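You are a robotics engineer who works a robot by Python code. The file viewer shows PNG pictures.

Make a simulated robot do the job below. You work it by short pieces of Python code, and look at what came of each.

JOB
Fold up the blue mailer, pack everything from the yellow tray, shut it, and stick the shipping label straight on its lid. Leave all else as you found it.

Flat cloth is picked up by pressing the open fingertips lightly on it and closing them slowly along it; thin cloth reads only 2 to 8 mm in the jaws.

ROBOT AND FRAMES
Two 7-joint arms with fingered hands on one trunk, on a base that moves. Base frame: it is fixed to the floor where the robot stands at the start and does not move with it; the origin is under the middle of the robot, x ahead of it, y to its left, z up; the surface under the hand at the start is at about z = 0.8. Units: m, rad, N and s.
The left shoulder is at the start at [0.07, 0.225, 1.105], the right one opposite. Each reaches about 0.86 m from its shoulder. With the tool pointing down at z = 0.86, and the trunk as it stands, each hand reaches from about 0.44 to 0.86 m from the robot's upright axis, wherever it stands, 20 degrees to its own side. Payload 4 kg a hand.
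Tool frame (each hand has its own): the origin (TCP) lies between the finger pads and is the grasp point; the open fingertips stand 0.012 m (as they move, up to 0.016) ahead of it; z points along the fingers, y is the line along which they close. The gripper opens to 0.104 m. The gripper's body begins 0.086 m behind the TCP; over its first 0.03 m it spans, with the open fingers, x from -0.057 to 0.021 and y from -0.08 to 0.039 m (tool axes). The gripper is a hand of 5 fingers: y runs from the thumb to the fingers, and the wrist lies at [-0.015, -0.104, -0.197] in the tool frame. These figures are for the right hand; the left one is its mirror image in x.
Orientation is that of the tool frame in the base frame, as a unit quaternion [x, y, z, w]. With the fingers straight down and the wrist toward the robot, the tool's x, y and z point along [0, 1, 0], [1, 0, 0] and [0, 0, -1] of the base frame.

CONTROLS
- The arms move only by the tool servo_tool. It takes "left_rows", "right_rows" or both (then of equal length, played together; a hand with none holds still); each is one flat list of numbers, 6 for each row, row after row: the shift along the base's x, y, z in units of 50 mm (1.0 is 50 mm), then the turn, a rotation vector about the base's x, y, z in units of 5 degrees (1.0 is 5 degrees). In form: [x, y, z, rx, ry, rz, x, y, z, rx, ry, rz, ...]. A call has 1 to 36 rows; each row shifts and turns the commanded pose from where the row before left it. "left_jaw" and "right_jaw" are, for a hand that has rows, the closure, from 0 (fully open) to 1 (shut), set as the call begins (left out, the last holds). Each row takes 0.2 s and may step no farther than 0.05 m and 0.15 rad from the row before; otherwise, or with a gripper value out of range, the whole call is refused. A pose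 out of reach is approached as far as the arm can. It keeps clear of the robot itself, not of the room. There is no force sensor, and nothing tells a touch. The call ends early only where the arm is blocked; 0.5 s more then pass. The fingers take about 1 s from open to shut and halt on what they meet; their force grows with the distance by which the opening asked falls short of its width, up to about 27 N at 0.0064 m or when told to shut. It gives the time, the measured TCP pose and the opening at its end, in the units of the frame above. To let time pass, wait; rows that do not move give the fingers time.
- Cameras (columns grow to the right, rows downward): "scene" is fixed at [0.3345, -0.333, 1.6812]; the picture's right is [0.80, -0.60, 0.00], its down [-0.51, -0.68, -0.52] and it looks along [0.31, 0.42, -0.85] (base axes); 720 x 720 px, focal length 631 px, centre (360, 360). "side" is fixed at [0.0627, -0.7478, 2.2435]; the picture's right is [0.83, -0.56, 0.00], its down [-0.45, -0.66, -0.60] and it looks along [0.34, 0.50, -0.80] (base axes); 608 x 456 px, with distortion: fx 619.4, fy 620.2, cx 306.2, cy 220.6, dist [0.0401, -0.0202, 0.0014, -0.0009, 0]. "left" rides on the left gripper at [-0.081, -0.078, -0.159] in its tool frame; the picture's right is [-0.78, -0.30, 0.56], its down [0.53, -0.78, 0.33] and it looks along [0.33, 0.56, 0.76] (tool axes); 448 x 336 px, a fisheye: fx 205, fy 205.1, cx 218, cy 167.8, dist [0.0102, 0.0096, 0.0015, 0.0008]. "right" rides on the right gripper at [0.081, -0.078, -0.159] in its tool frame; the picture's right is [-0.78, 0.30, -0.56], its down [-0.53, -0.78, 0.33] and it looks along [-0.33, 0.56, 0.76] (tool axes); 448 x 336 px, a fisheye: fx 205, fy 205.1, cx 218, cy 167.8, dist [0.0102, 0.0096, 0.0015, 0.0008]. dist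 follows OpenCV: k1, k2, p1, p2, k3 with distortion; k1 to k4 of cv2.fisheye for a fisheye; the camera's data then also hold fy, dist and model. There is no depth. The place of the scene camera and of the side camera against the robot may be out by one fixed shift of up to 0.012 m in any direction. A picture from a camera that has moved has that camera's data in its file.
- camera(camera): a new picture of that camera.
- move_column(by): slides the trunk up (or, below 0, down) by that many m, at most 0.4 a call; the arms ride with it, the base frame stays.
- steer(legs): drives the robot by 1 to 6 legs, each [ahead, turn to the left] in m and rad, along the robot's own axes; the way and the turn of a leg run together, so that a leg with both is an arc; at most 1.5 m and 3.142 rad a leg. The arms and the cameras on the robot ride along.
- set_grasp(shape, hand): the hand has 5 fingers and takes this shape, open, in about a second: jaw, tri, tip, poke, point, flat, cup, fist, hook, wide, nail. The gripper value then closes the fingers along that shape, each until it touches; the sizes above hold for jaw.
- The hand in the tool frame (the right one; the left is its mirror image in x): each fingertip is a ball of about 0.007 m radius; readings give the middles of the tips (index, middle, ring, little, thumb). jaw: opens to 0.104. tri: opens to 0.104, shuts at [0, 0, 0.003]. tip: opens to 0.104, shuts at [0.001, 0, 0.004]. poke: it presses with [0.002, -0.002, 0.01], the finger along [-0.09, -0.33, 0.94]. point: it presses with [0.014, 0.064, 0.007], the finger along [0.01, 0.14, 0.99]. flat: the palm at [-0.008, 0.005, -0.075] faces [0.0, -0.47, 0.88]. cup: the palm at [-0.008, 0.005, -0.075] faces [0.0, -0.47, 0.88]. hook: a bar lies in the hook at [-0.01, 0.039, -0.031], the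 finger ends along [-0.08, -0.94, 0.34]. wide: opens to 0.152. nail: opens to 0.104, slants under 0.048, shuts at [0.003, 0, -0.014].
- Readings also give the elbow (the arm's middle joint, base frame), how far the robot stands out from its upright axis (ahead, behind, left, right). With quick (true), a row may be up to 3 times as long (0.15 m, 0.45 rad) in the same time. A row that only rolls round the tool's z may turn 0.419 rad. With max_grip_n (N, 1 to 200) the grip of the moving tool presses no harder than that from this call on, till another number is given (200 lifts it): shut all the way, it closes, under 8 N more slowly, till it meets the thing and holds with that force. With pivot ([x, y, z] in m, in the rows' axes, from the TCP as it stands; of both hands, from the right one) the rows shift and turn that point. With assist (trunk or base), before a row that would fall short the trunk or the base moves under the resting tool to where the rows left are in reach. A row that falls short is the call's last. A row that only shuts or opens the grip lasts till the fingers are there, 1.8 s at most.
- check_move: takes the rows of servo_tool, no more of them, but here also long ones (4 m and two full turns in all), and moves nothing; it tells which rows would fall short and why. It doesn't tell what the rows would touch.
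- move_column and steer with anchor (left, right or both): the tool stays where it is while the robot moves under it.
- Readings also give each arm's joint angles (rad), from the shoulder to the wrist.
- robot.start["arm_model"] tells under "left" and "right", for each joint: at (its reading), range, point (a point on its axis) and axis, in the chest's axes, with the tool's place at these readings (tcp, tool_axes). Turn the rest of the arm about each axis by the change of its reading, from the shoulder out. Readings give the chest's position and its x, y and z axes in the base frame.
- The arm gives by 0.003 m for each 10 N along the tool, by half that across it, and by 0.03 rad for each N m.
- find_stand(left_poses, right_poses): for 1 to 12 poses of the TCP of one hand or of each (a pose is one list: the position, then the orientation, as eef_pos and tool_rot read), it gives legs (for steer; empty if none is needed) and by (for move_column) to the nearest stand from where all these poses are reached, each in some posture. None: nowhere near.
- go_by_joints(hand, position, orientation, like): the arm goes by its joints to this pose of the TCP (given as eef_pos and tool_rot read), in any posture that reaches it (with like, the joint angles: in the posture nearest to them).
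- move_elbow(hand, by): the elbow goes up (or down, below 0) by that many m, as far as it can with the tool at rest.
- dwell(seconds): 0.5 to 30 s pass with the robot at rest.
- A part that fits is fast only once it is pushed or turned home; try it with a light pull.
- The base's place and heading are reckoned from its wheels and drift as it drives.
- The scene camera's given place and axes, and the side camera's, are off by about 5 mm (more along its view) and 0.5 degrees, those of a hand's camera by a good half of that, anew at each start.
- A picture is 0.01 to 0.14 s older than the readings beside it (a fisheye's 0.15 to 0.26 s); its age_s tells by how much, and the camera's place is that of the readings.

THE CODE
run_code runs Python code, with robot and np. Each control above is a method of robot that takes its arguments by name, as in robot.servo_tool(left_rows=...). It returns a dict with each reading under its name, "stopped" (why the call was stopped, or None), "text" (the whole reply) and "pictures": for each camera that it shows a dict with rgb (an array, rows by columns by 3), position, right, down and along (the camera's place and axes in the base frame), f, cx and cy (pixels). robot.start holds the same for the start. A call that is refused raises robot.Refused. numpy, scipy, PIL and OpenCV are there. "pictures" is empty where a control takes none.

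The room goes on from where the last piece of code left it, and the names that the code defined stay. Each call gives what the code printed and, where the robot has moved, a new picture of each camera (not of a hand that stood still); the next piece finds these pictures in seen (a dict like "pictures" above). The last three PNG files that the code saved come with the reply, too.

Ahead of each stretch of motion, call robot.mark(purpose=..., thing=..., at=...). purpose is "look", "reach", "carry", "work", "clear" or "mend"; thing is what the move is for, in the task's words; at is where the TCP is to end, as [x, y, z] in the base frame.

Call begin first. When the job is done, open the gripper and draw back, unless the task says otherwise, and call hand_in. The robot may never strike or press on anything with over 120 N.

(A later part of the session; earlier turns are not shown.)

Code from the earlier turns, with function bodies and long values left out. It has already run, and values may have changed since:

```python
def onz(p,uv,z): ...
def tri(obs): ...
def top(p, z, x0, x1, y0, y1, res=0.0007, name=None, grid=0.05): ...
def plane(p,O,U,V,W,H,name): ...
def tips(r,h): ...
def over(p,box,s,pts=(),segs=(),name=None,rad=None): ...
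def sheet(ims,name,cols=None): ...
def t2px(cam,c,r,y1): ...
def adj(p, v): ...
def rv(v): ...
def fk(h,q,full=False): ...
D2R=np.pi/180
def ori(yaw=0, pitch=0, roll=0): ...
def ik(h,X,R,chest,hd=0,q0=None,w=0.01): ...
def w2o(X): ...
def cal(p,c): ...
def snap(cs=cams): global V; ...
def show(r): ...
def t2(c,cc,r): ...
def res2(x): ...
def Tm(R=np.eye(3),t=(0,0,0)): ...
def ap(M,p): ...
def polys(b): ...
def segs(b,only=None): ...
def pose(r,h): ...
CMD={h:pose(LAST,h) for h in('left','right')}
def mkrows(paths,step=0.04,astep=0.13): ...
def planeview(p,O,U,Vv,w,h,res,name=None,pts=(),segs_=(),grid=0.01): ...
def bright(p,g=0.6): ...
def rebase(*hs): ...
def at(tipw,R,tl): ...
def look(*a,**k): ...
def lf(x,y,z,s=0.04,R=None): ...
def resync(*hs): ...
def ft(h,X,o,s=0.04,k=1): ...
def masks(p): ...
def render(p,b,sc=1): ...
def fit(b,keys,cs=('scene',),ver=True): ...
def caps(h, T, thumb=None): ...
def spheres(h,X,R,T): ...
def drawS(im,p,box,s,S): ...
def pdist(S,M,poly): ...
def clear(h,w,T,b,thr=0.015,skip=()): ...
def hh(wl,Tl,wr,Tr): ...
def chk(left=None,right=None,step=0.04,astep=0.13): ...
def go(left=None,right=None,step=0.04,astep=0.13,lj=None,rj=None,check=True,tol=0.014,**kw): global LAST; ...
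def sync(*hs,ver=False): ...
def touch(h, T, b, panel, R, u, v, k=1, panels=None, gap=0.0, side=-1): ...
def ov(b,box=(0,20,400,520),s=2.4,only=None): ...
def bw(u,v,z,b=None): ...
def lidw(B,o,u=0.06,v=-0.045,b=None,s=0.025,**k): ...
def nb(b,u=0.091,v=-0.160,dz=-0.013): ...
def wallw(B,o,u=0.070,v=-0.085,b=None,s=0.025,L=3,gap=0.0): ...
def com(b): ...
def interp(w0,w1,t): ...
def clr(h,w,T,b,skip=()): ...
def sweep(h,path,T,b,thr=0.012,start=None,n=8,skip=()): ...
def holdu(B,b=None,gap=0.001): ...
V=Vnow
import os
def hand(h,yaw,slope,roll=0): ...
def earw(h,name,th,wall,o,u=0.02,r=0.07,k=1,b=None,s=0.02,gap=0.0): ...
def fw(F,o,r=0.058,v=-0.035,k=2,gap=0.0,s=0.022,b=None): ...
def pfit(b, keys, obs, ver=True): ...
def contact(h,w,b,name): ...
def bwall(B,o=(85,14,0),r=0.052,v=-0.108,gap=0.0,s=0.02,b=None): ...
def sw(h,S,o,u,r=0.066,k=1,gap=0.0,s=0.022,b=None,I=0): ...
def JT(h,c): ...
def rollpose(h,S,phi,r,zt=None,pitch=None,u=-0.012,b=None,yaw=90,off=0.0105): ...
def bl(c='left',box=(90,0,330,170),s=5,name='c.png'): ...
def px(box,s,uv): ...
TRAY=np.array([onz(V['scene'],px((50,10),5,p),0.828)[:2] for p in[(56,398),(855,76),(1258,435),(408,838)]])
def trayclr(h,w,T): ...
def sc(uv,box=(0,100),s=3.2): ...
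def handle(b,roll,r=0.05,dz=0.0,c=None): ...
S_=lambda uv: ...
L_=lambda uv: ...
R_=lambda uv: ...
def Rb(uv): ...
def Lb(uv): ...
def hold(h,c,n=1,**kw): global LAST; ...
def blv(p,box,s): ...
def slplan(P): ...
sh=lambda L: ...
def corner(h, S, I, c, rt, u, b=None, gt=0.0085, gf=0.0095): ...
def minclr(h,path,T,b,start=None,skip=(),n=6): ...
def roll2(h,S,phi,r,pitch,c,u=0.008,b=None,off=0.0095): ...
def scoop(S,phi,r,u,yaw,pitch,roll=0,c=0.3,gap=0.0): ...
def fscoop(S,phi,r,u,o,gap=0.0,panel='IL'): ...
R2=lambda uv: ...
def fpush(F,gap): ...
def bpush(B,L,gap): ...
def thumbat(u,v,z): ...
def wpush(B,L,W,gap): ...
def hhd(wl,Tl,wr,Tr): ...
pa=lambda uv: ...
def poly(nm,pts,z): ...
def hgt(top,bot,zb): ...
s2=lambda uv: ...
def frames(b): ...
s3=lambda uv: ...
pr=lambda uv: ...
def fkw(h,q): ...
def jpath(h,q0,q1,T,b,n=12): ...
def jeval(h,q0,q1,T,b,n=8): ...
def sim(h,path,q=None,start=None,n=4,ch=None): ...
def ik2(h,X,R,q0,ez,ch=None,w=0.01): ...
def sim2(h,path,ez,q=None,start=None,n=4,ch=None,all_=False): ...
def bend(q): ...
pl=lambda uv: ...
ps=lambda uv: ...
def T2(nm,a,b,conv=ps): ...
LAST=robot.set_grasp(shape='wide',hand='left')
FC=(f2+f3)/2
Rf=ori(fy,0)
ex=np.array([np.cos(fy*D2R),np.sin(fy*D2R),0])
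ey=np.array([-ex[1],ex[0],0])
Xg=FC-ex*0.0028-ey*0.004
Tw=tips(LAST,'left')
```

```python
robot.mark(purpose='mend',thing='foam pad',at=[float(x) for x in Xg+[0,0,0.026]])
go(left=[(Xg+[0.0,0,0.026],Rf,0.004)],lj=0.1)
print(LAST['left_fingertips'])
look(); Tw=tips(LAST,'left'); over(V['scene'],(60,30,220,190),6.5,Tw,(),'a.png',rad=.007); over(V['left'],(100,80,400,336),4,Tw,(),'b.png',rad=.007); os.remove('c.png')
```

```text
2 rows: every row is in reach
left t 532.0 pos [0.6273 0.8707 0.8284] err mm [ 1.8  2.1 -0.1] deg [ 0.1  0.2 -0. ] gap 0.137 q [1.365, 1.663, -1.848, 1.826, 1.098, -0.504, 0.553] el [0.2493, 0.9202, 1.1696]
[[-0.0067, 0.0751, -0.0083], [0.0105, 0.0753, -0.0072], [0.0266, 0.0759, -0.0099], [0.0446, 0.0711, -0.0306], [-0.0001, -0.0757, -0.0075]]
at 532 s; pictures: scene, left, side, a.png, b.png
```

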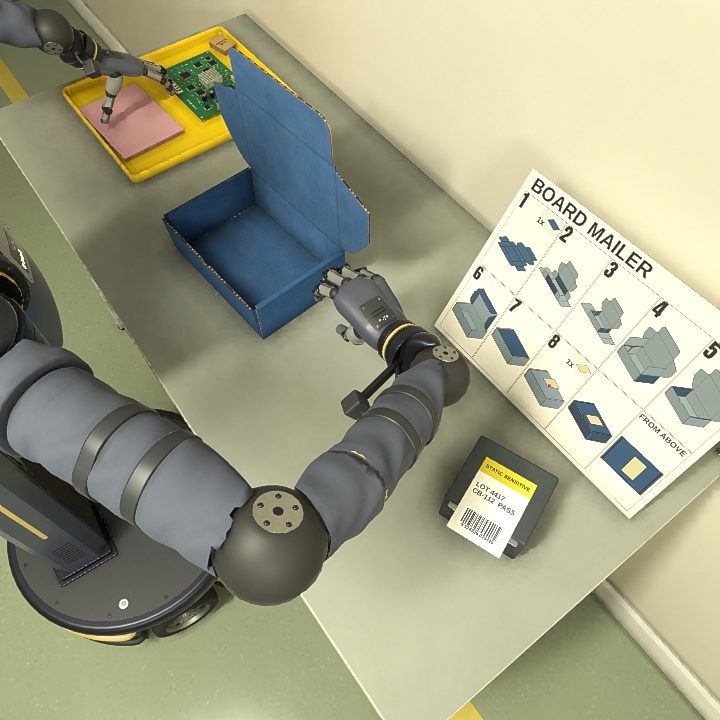

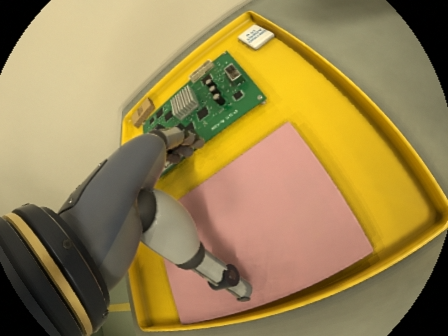

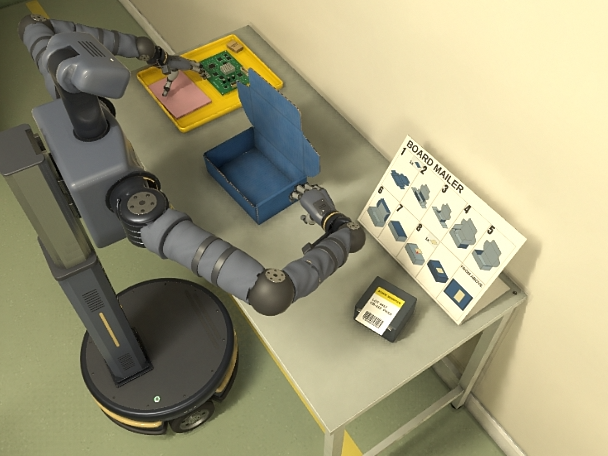

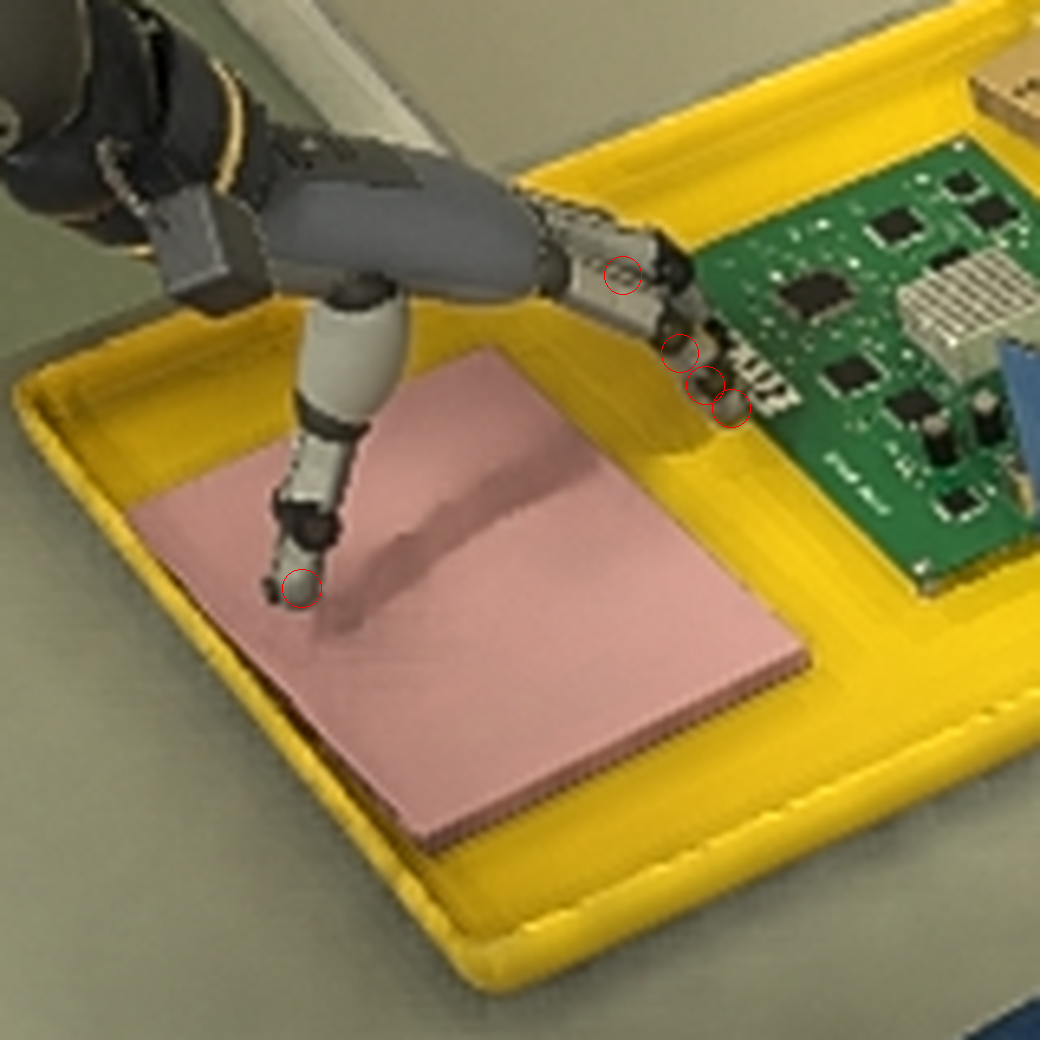

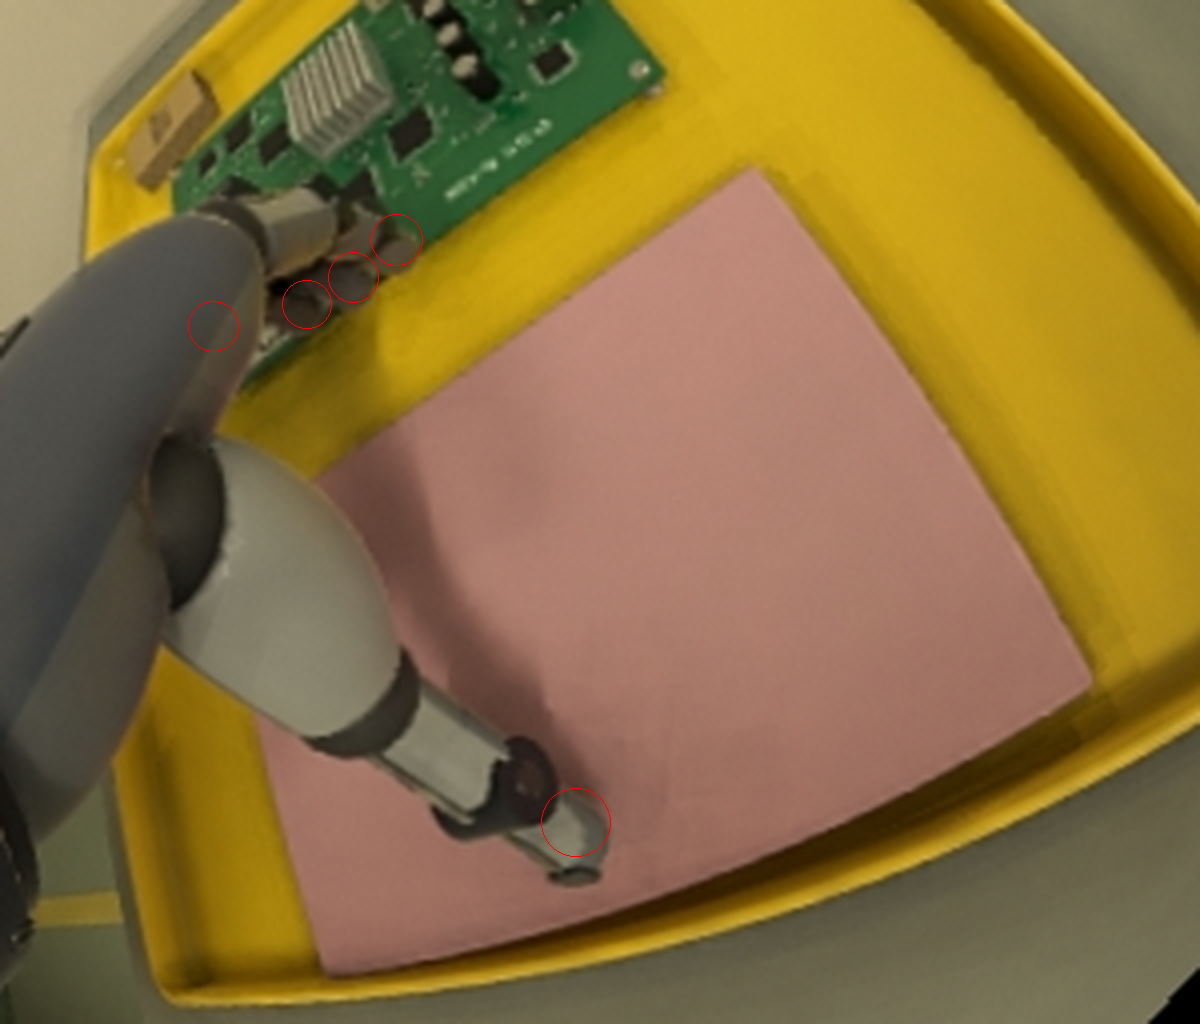

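```python
pl=lambda uv:px((100,80),4,uv); ps=lambda uv:px((60,30),6.5,uv)
def T2(nm,a,b):
    X,e=tri([(V['left'],pl(a)),(V['scene'],ps(b))]); print(nm,np.round(X,4),np.round(np.ravel(e),1)); return X
f1=T2('NR',(1092,685),(425,838)); f2=T2('FR',(755,165),(810,645)); f3=T2('NL',(328,975),(125,513)); print('FL',onz(V['scene'],ps((487,345)),0.8135))
T2('tray NL rim',(165,1000),(14,385))
for uv in ((600,948),(900,838),(1180,700),(620,962),(1190,715)): print('rim',np.round(onz(V['left'],pl(uv),0.828),4))
for uv in ((1180,655),(1130,690),(200,980),(190,900)): print('wall foot',np.round(onz(V['left'],pl(uv),0.805),4))
print(TRAY)
```

```text
NR [0.5384 0.7684 0.8127] [-0.2 -1.3 -0.5  0.1]
FR [0.6775 0.7785 0.8128] [-0.4 -0.5 -0.2  0.3]
NL [0.5253 0.9615 0.818 ] [ 0.5 -0.5 -0.4 -0.2]
FL [0.6616 0.9788 0.8135]
tray NL rim [0.5199 1.0285 0.8279] [-0.1  0.   0.   0. ]
rim [0.5242 0.8742 0.828 ]
rim [0.5284 0.8109 0.828 ]
rim [0.529  0.7572 0.828 ]
rim [0.5204 0.8708 0.828 ]
rim [0.5258 0.7566 0.828 ]
wall foot [0.5331 0.7493 0.805 ]
wall foot [0.532  0.7613 0.805 ]
wall foot [0.5225 1.0395 0.805 ]
wall foot [0.5512 1.0353 0.805 ]
[[0.5178 1.0285]
 [0.9158 1.0395]
 [0.9237 0.7075]
 [0.5225 0.6939]]
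at 532 s; pictures: none, as the robot has not moved
```

```python
FC=np.array([0.6005,0.8728,0.8135])
Tt=np.array(LAST['left_fingertips'])[4]; Rd=ori(3.5,6)
def thumb_at(P,R=Rd): return np.array(P)-R@Tt
P0_=np.array([0.553,0.870,0.8205])
path=[(thumb_at(P0_+[0,0,0.004]),Rd,0.006),(thumb_at(P0_-[0,0,0.002]),Rd,0.003),(thumb_at(P0_+[0.024,0.001,-0.002]),Rd,0.004)]
print([np.round(w[0],4) for w in path])
robot.mark(purpose='mend',thing='foam pad (slide off the tray wall)',at=[float(x) for x in path[-1][0]])
go(left=path)
print(LAST['left_fingertips']); Tw=tips(LAST,'left'); print(np.round(Tw,4))
look(); over(V['scene'],(60,30,220,190),6.5,Tw,(),'a.png',rad=.007); over(V['left'],(100,80,400,336),4,Tw,(),'b.png',rad=.007); os.remove('c.png')
```

```text
[array([0.6289, 0.8747, 0.825 ]), array([0.6289, 0.8747, 0.819 ]), array([0.6529, 0.8757, 0.819 ])]
11 rows: every row is in reach
left t 534.5 pos [0.6535 0.8754 0.8191] err mm [ 0.6 -0.3  0.1] deg [-0.1  0.2  0.1] gap 0.1393 q [1.349, 1.613, -1.89, 1.763, 0.906, -0.365, 0.745] el [0.2656, 0.9247, 1.1634]
[[-0.0067, 0.0751, -0.0083], [0.0111, 0.0768, -0.0072], [0.0266, 0.0759, -0.0099], [0.0435, 0.0708, -0.0315], [0.0002, -0.0773, -0.0093]]
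[[0.7277 0.8733 0.8349]
 [0.7284 0.8912 0.8339]
 [0.7262 0.9066 0.8365]
 [0.7179 0.9231 0.8575]
 [0.5758 0.8708 0.8206]]
at 534 s; pictures: scene, left, side, a.png, b.png
```

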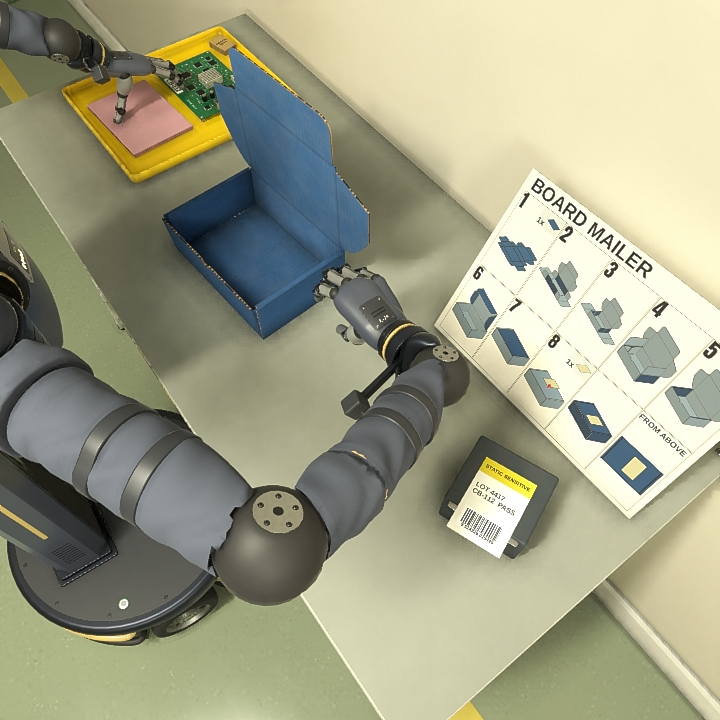

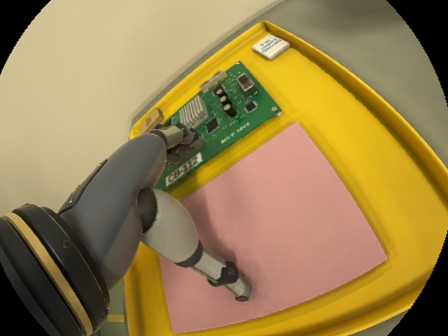

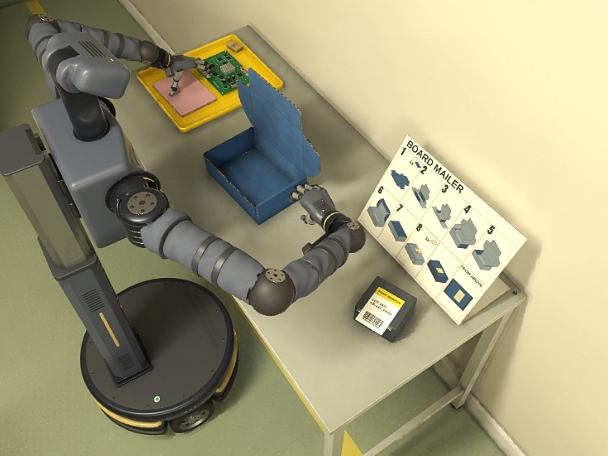

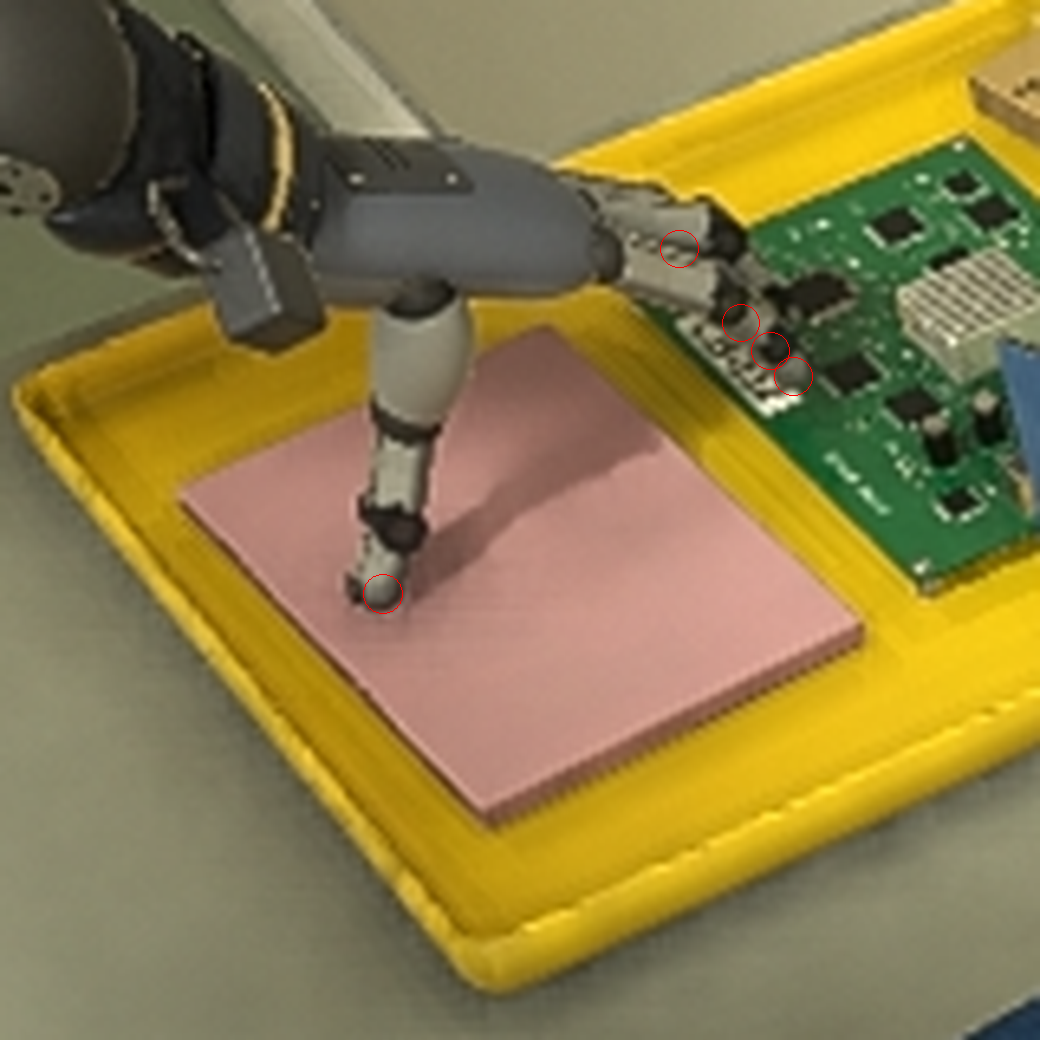

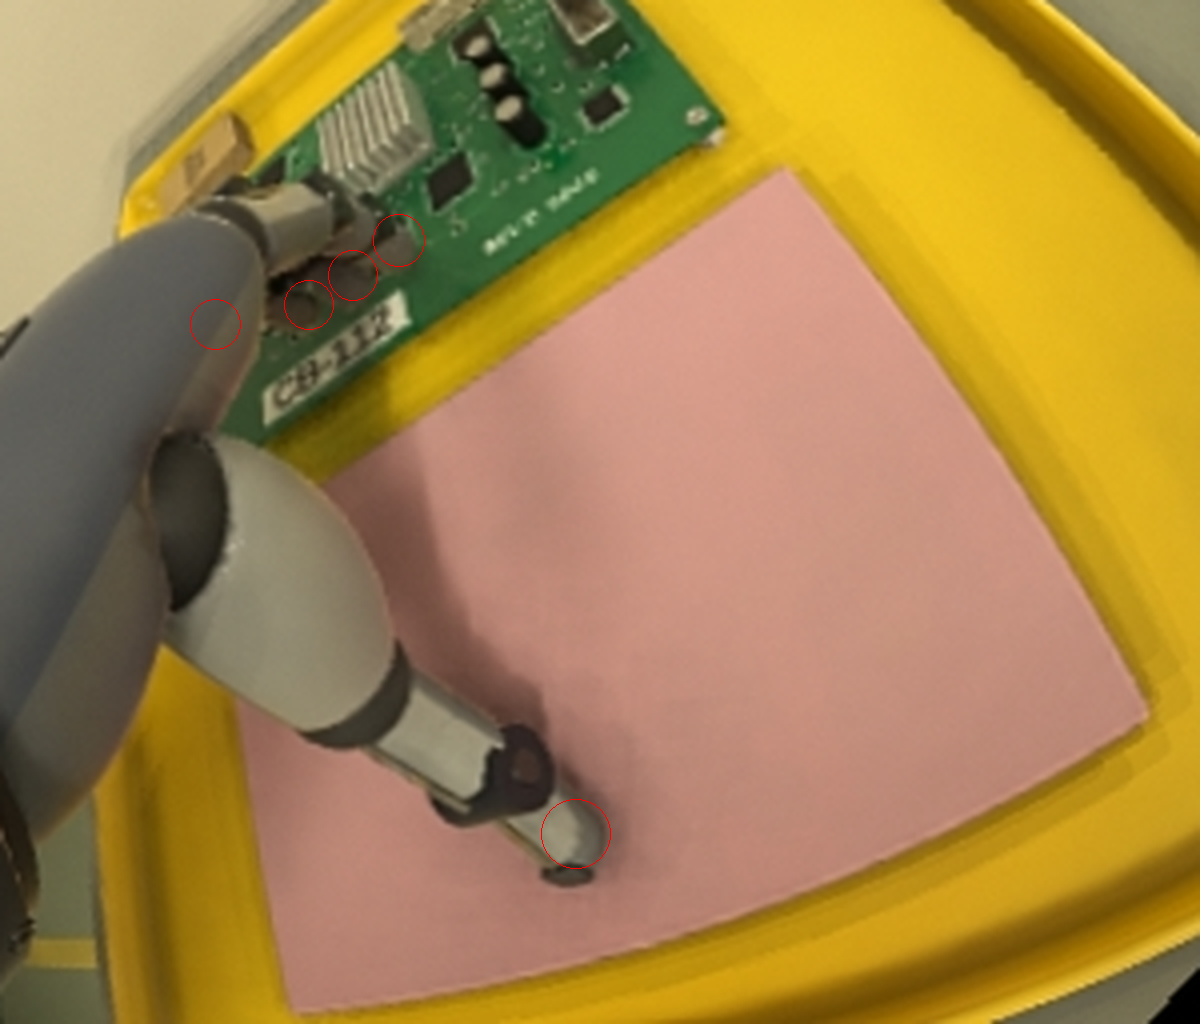

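```python
cs=[]
for nm,a,b in (('NR',(1148,712),(485,808)),('FR',(788,167),(862,620)),('NL',(292,1014),(178,495))):
    T2(nm,a,b); A=onz(V['left'],pl(a),0.8136); Bq=onz(V['scene'],ps(b),0.8136); print('   ',np.round(A,4),np.round(Bq,4)); cs.append(A)
f1,f2,f3=cs; FC=(f2+f3)/2; fy=np.degrees(np.arctan2(-(f3-f1)[0],(f3-f1)[1])); print(FC,fy,np.degrees(np.arctan2((f2-f1)[1],(f2-f1)[0])),np.linalg.norm(f2-f1))
Rf=ori(fy,0); ex=np.array([np.cos(fy*D2R),np.sin(fy*D2R),0]); ey=np.array([-ex[1],ex[0],0])
Xg=FC-ex*0.0008-ey*0.004; Xg[2]=0.8062
robot.mark(purpose='reach',thing='foam pad',at=[float(x) for x in Xg])
Xc=CMD['left'][0]
go(left=[(Xc+[0,0,0.008],Rd,0.008),(Xg+[0,0,0.018],Rf,0.015),(Xg+[0,0,0.007],Rf,0.006),(Xg+[0,0,0.001],Rf,0.003)],lj=0.04)
print(LAST['left_fingertips']); Tw=tips(LAST,'left'); print(np.round((Tw-FC)@np.array([ex,ey,[0,0,1]]).T,4))
look(); over(V['scene'],(60,30,220,190),6.5,Tw,(),'a.png',rad=.007); over(V['left'],(100,80,400,336),4,Tw,(),'b.png',rad=.007); os.remove('c.png')
```

```text
NR [0.5592 0.7682 0.8141] [-0.2 -1.1 -0.4  0.1]
    [0.5585 0.7682 0.8136] [0.56   0.7686 0.8136]
FR [0.6961 0.778  0.8138] [-0.7 -0.7 -0.2  0.4]
    [0.6952 0.7778 0.8136] [0.6971 0.7792 0.8136]
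NL [0.5441 0.9647 0.8145] [ 0.4 -0.3 -0.2 -0.2]
    [0.5437 0.9665 0.8136] [0.5445 0.9652 0.8136]
[0.6194 0.8722 0.8136] 4.277814634617711 4.004025186014694 0.13706722603274962
8 rows: every row is in reach
left t 536.3 pos [0.62   0.8689 0.8072] err mm [1.1 0.8 0. ] deg [0.1 0.3 0. ] gap 0.1464 q [1.316, 1.646, -1.871, 1.824, 0.972, -0.457, 0.693] el [0.2563, 0.9244, 1.1684]
[[-0.0058, 0.08, -0.0119], [0.0116, 0.0801, -0.0109], [0.0268, 0.0804, -0.0142], [0.0438, 0.0724, -0.0335], [0.0006, -0.0821, -0.0121]]
[[ 0.0804 -0.0091  0.005 ]
 [ 0.0805  0.0083  0.0041]
 [ 0.0808  0.0235  0.0074]
 [ 0.0729  0.0404  0.0268]
 [-0.0817 -0.0028  0.0062]]
at 536 s; pictures: scene, left, side, a.png, b.png
```

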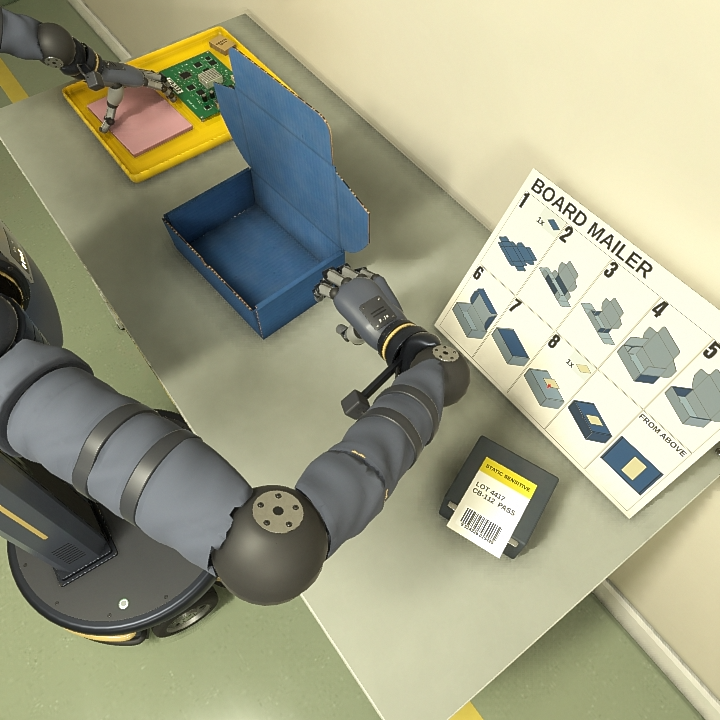

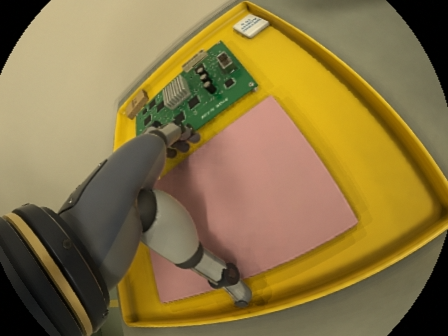

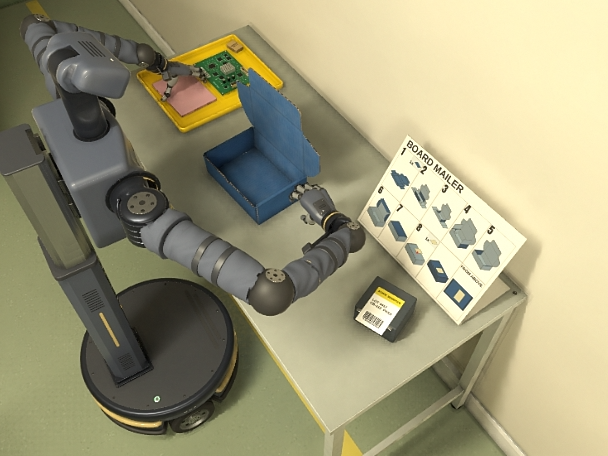

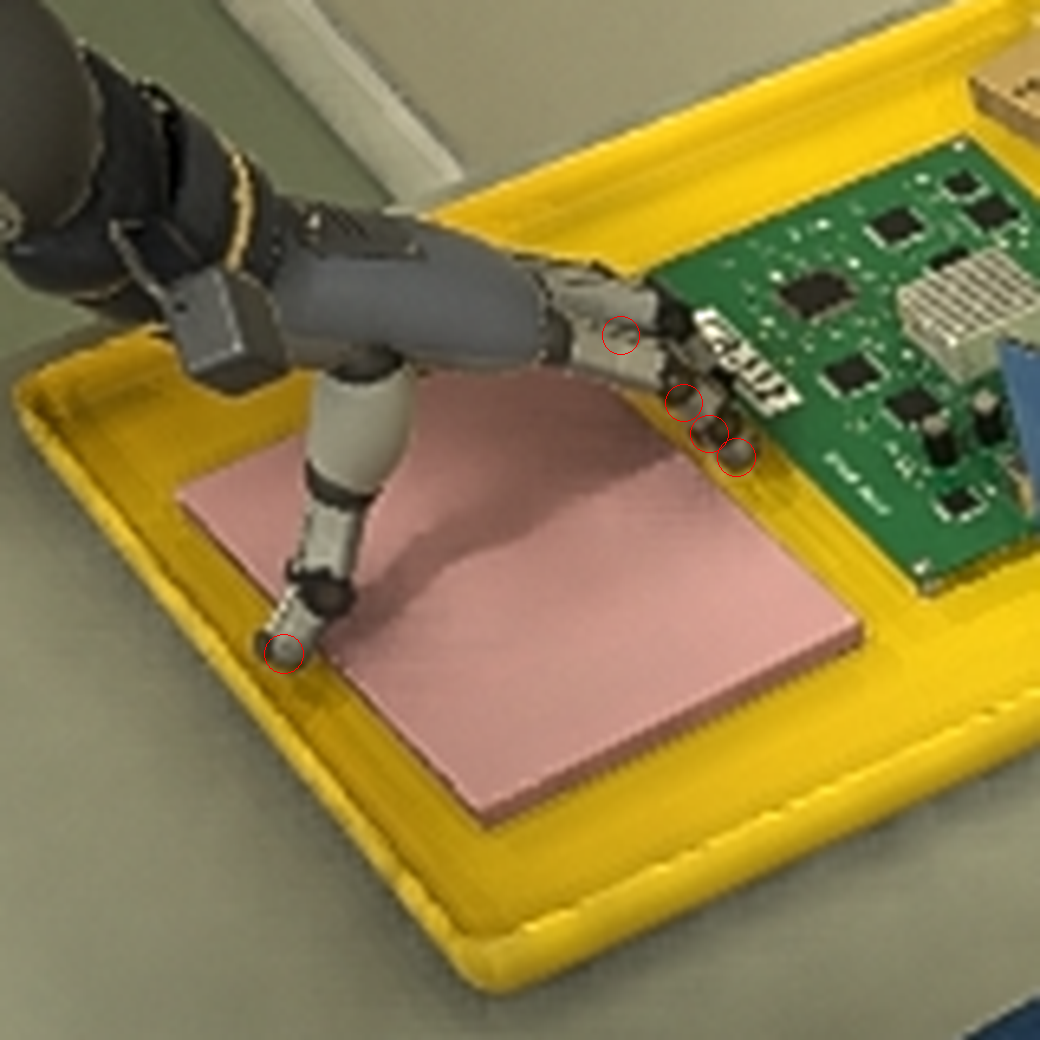

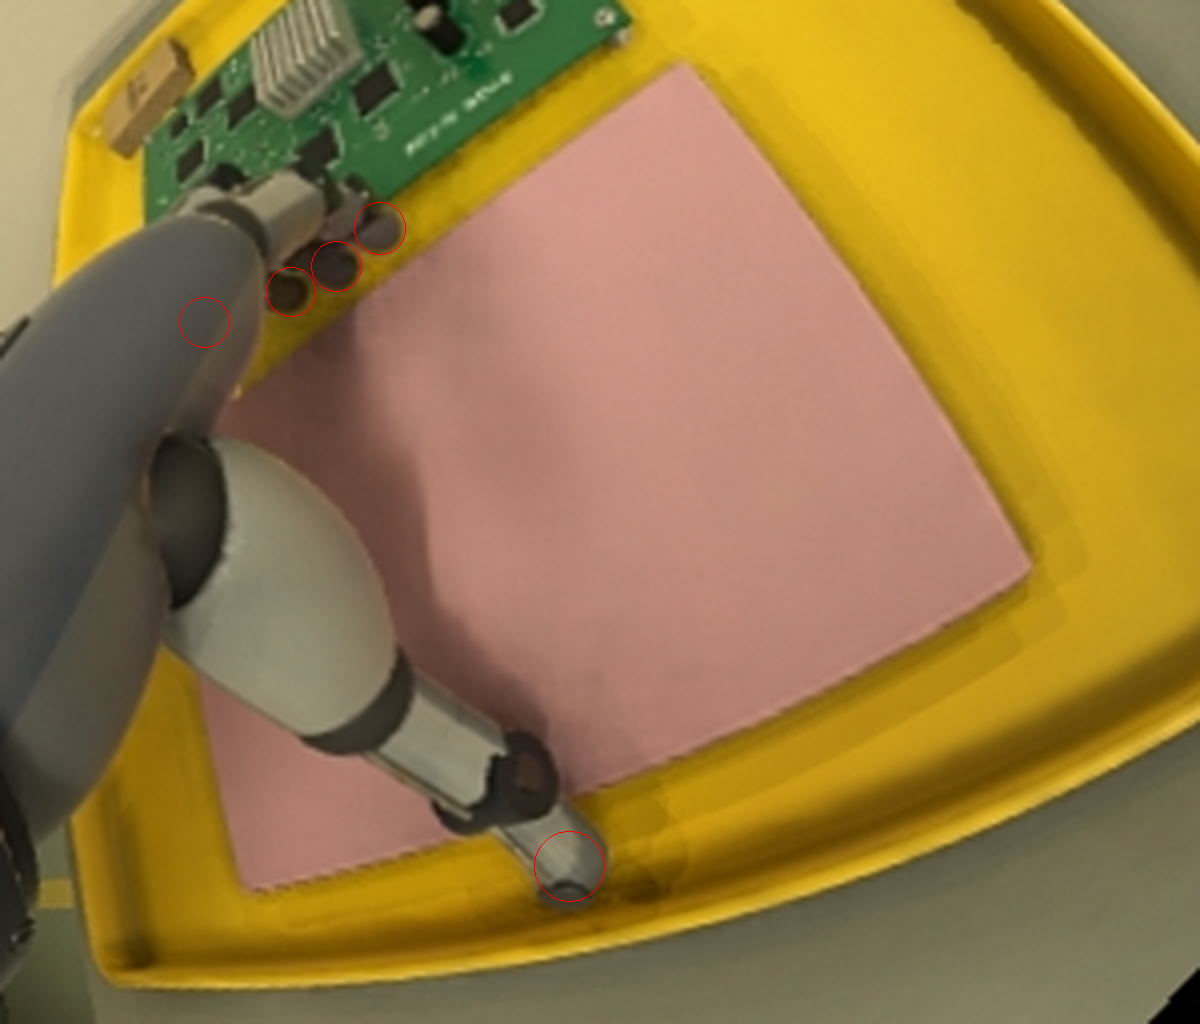

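```python
go(left=[(Xg-[0,0,0.0002],Rf,0.001)],lj=0.115,max_grip_n=6,check=False)
hold('left',0.115,3)
Tw=tips(LAST,'left'); print(np.round((Tw-FC)@np.array([ex,ey,[0,0,1]]).T,4))
look(); over(V['scene'],(60,30,220,190),6.5,Tw,(),'a.png',rad=.007); over(V['left'],(100,80,400,336),4,Tw,(),'b.png',rad=.007); os.remove('c.png')
```

```text
left t 537.6 pos [0.6215 0.8689 0.8069] err mm [2.6 0.8 0.9] deg [0.2 0.2 0. ] gap 0.1365 q [1.312, 1.642, -1.873, 1.819, 0.97, -0.454, 0.693] el [0.2546, 0.9253, 1.1713]
t 538.7 None [0.6197, 0.8687, 0.8074] 0.1384 [[-0.0056, 0.0738, -0.0074], [0.0108, 0.075, -0.006], [0.0278, 0.0749, -0.0103], [0.0435, 0.0666, -0.0255], [0.0001, -0.0776, -0.0083]]
[[ 0.0738 -0.0091  0.001 ]
 [ 0.075   0.0073 -0.0004]
 [ 0.0749  0.0243  0.004 ]
 [ 0.0666  0.04    0.0192]
 [-0.0776 -0.0034  0.0023]]
at 539 s; pictures: scene, left, side, a.png, b.png
```

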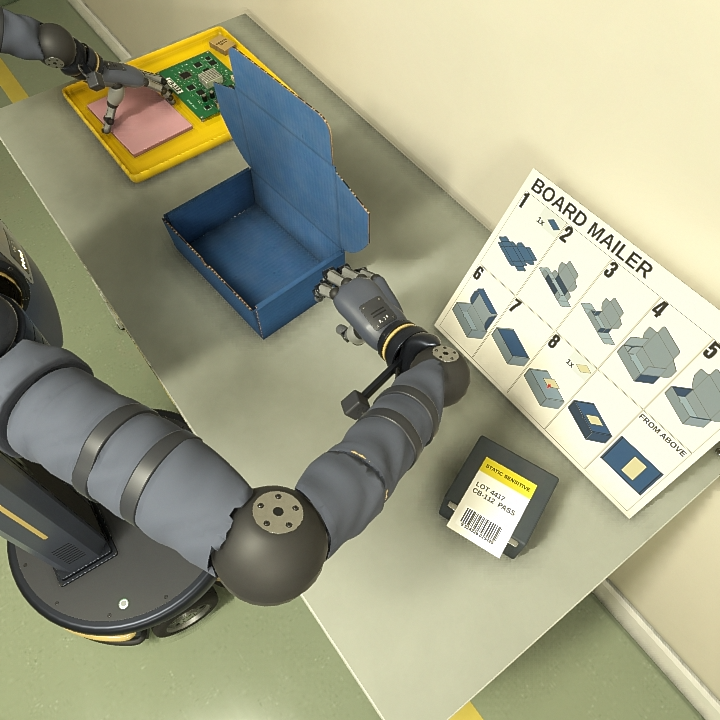

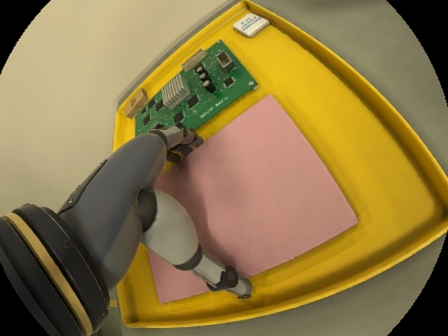

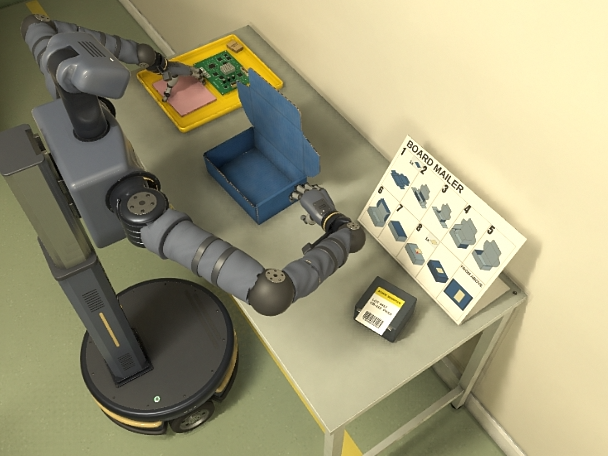

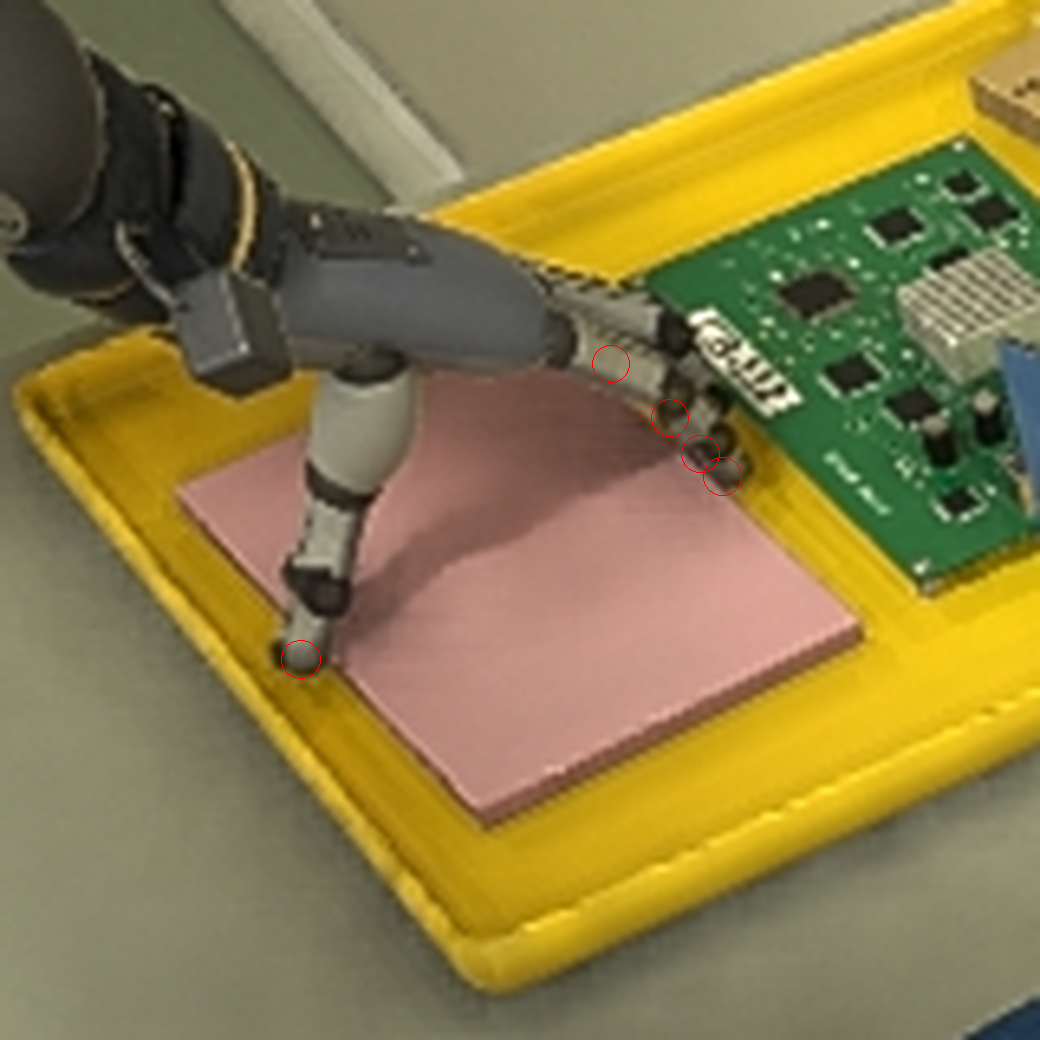

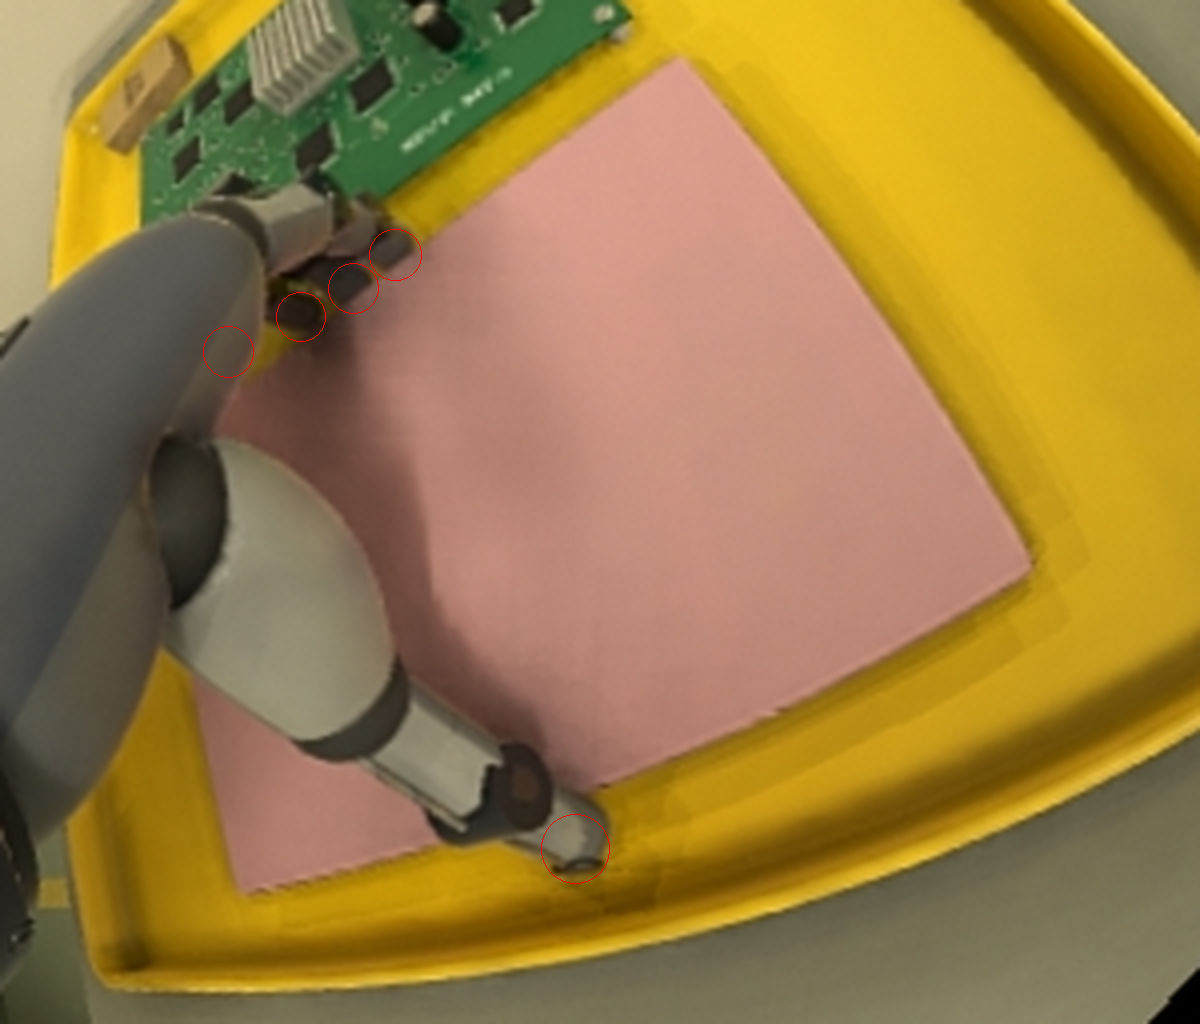

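```python
robot.mark(purpose='carry',thing='foam pad',at=[0.613,0.385,0.815])
go(left=[(Xg+[0.001,0,0.006],Rf,0.003),(Xg+[0.001,0,0.026],Rf,0.007)])
print(LAST['left_fingertips'])
Tw=tips(LAST,'left')
look(); over(V['scene'],(60,30,220,190),6.5,Tw,(),'a.png',rad=.007); over(V['left'],(100,80,400,336),4,Tw,(),'b.png',rad=.007); os.remove('c.png')
```

```text
6 rows: every row is in reach
left t 540.3 pos [0.6216 0.8686 0.8322] err mm [1.7 0.5 0. ] deg [0.2 0.2 0. ] gap 0.1344 q [1.332, 1.681, -1.81, 1.855, 1.061, -0.524, 0.604] el [0.2441, 0.9229, 1.1694]
[[-0.0064, 0.0731, -0.0068], [0.0107, 0.0741, -0.0063], [0.0272, 0.0748, -0.009], [0.0426, 0.0699, -0.0293], [0.001, -0.0747, -0.0085]]
at 540 s; pictures: scene, left, side, a.png, b.png
```

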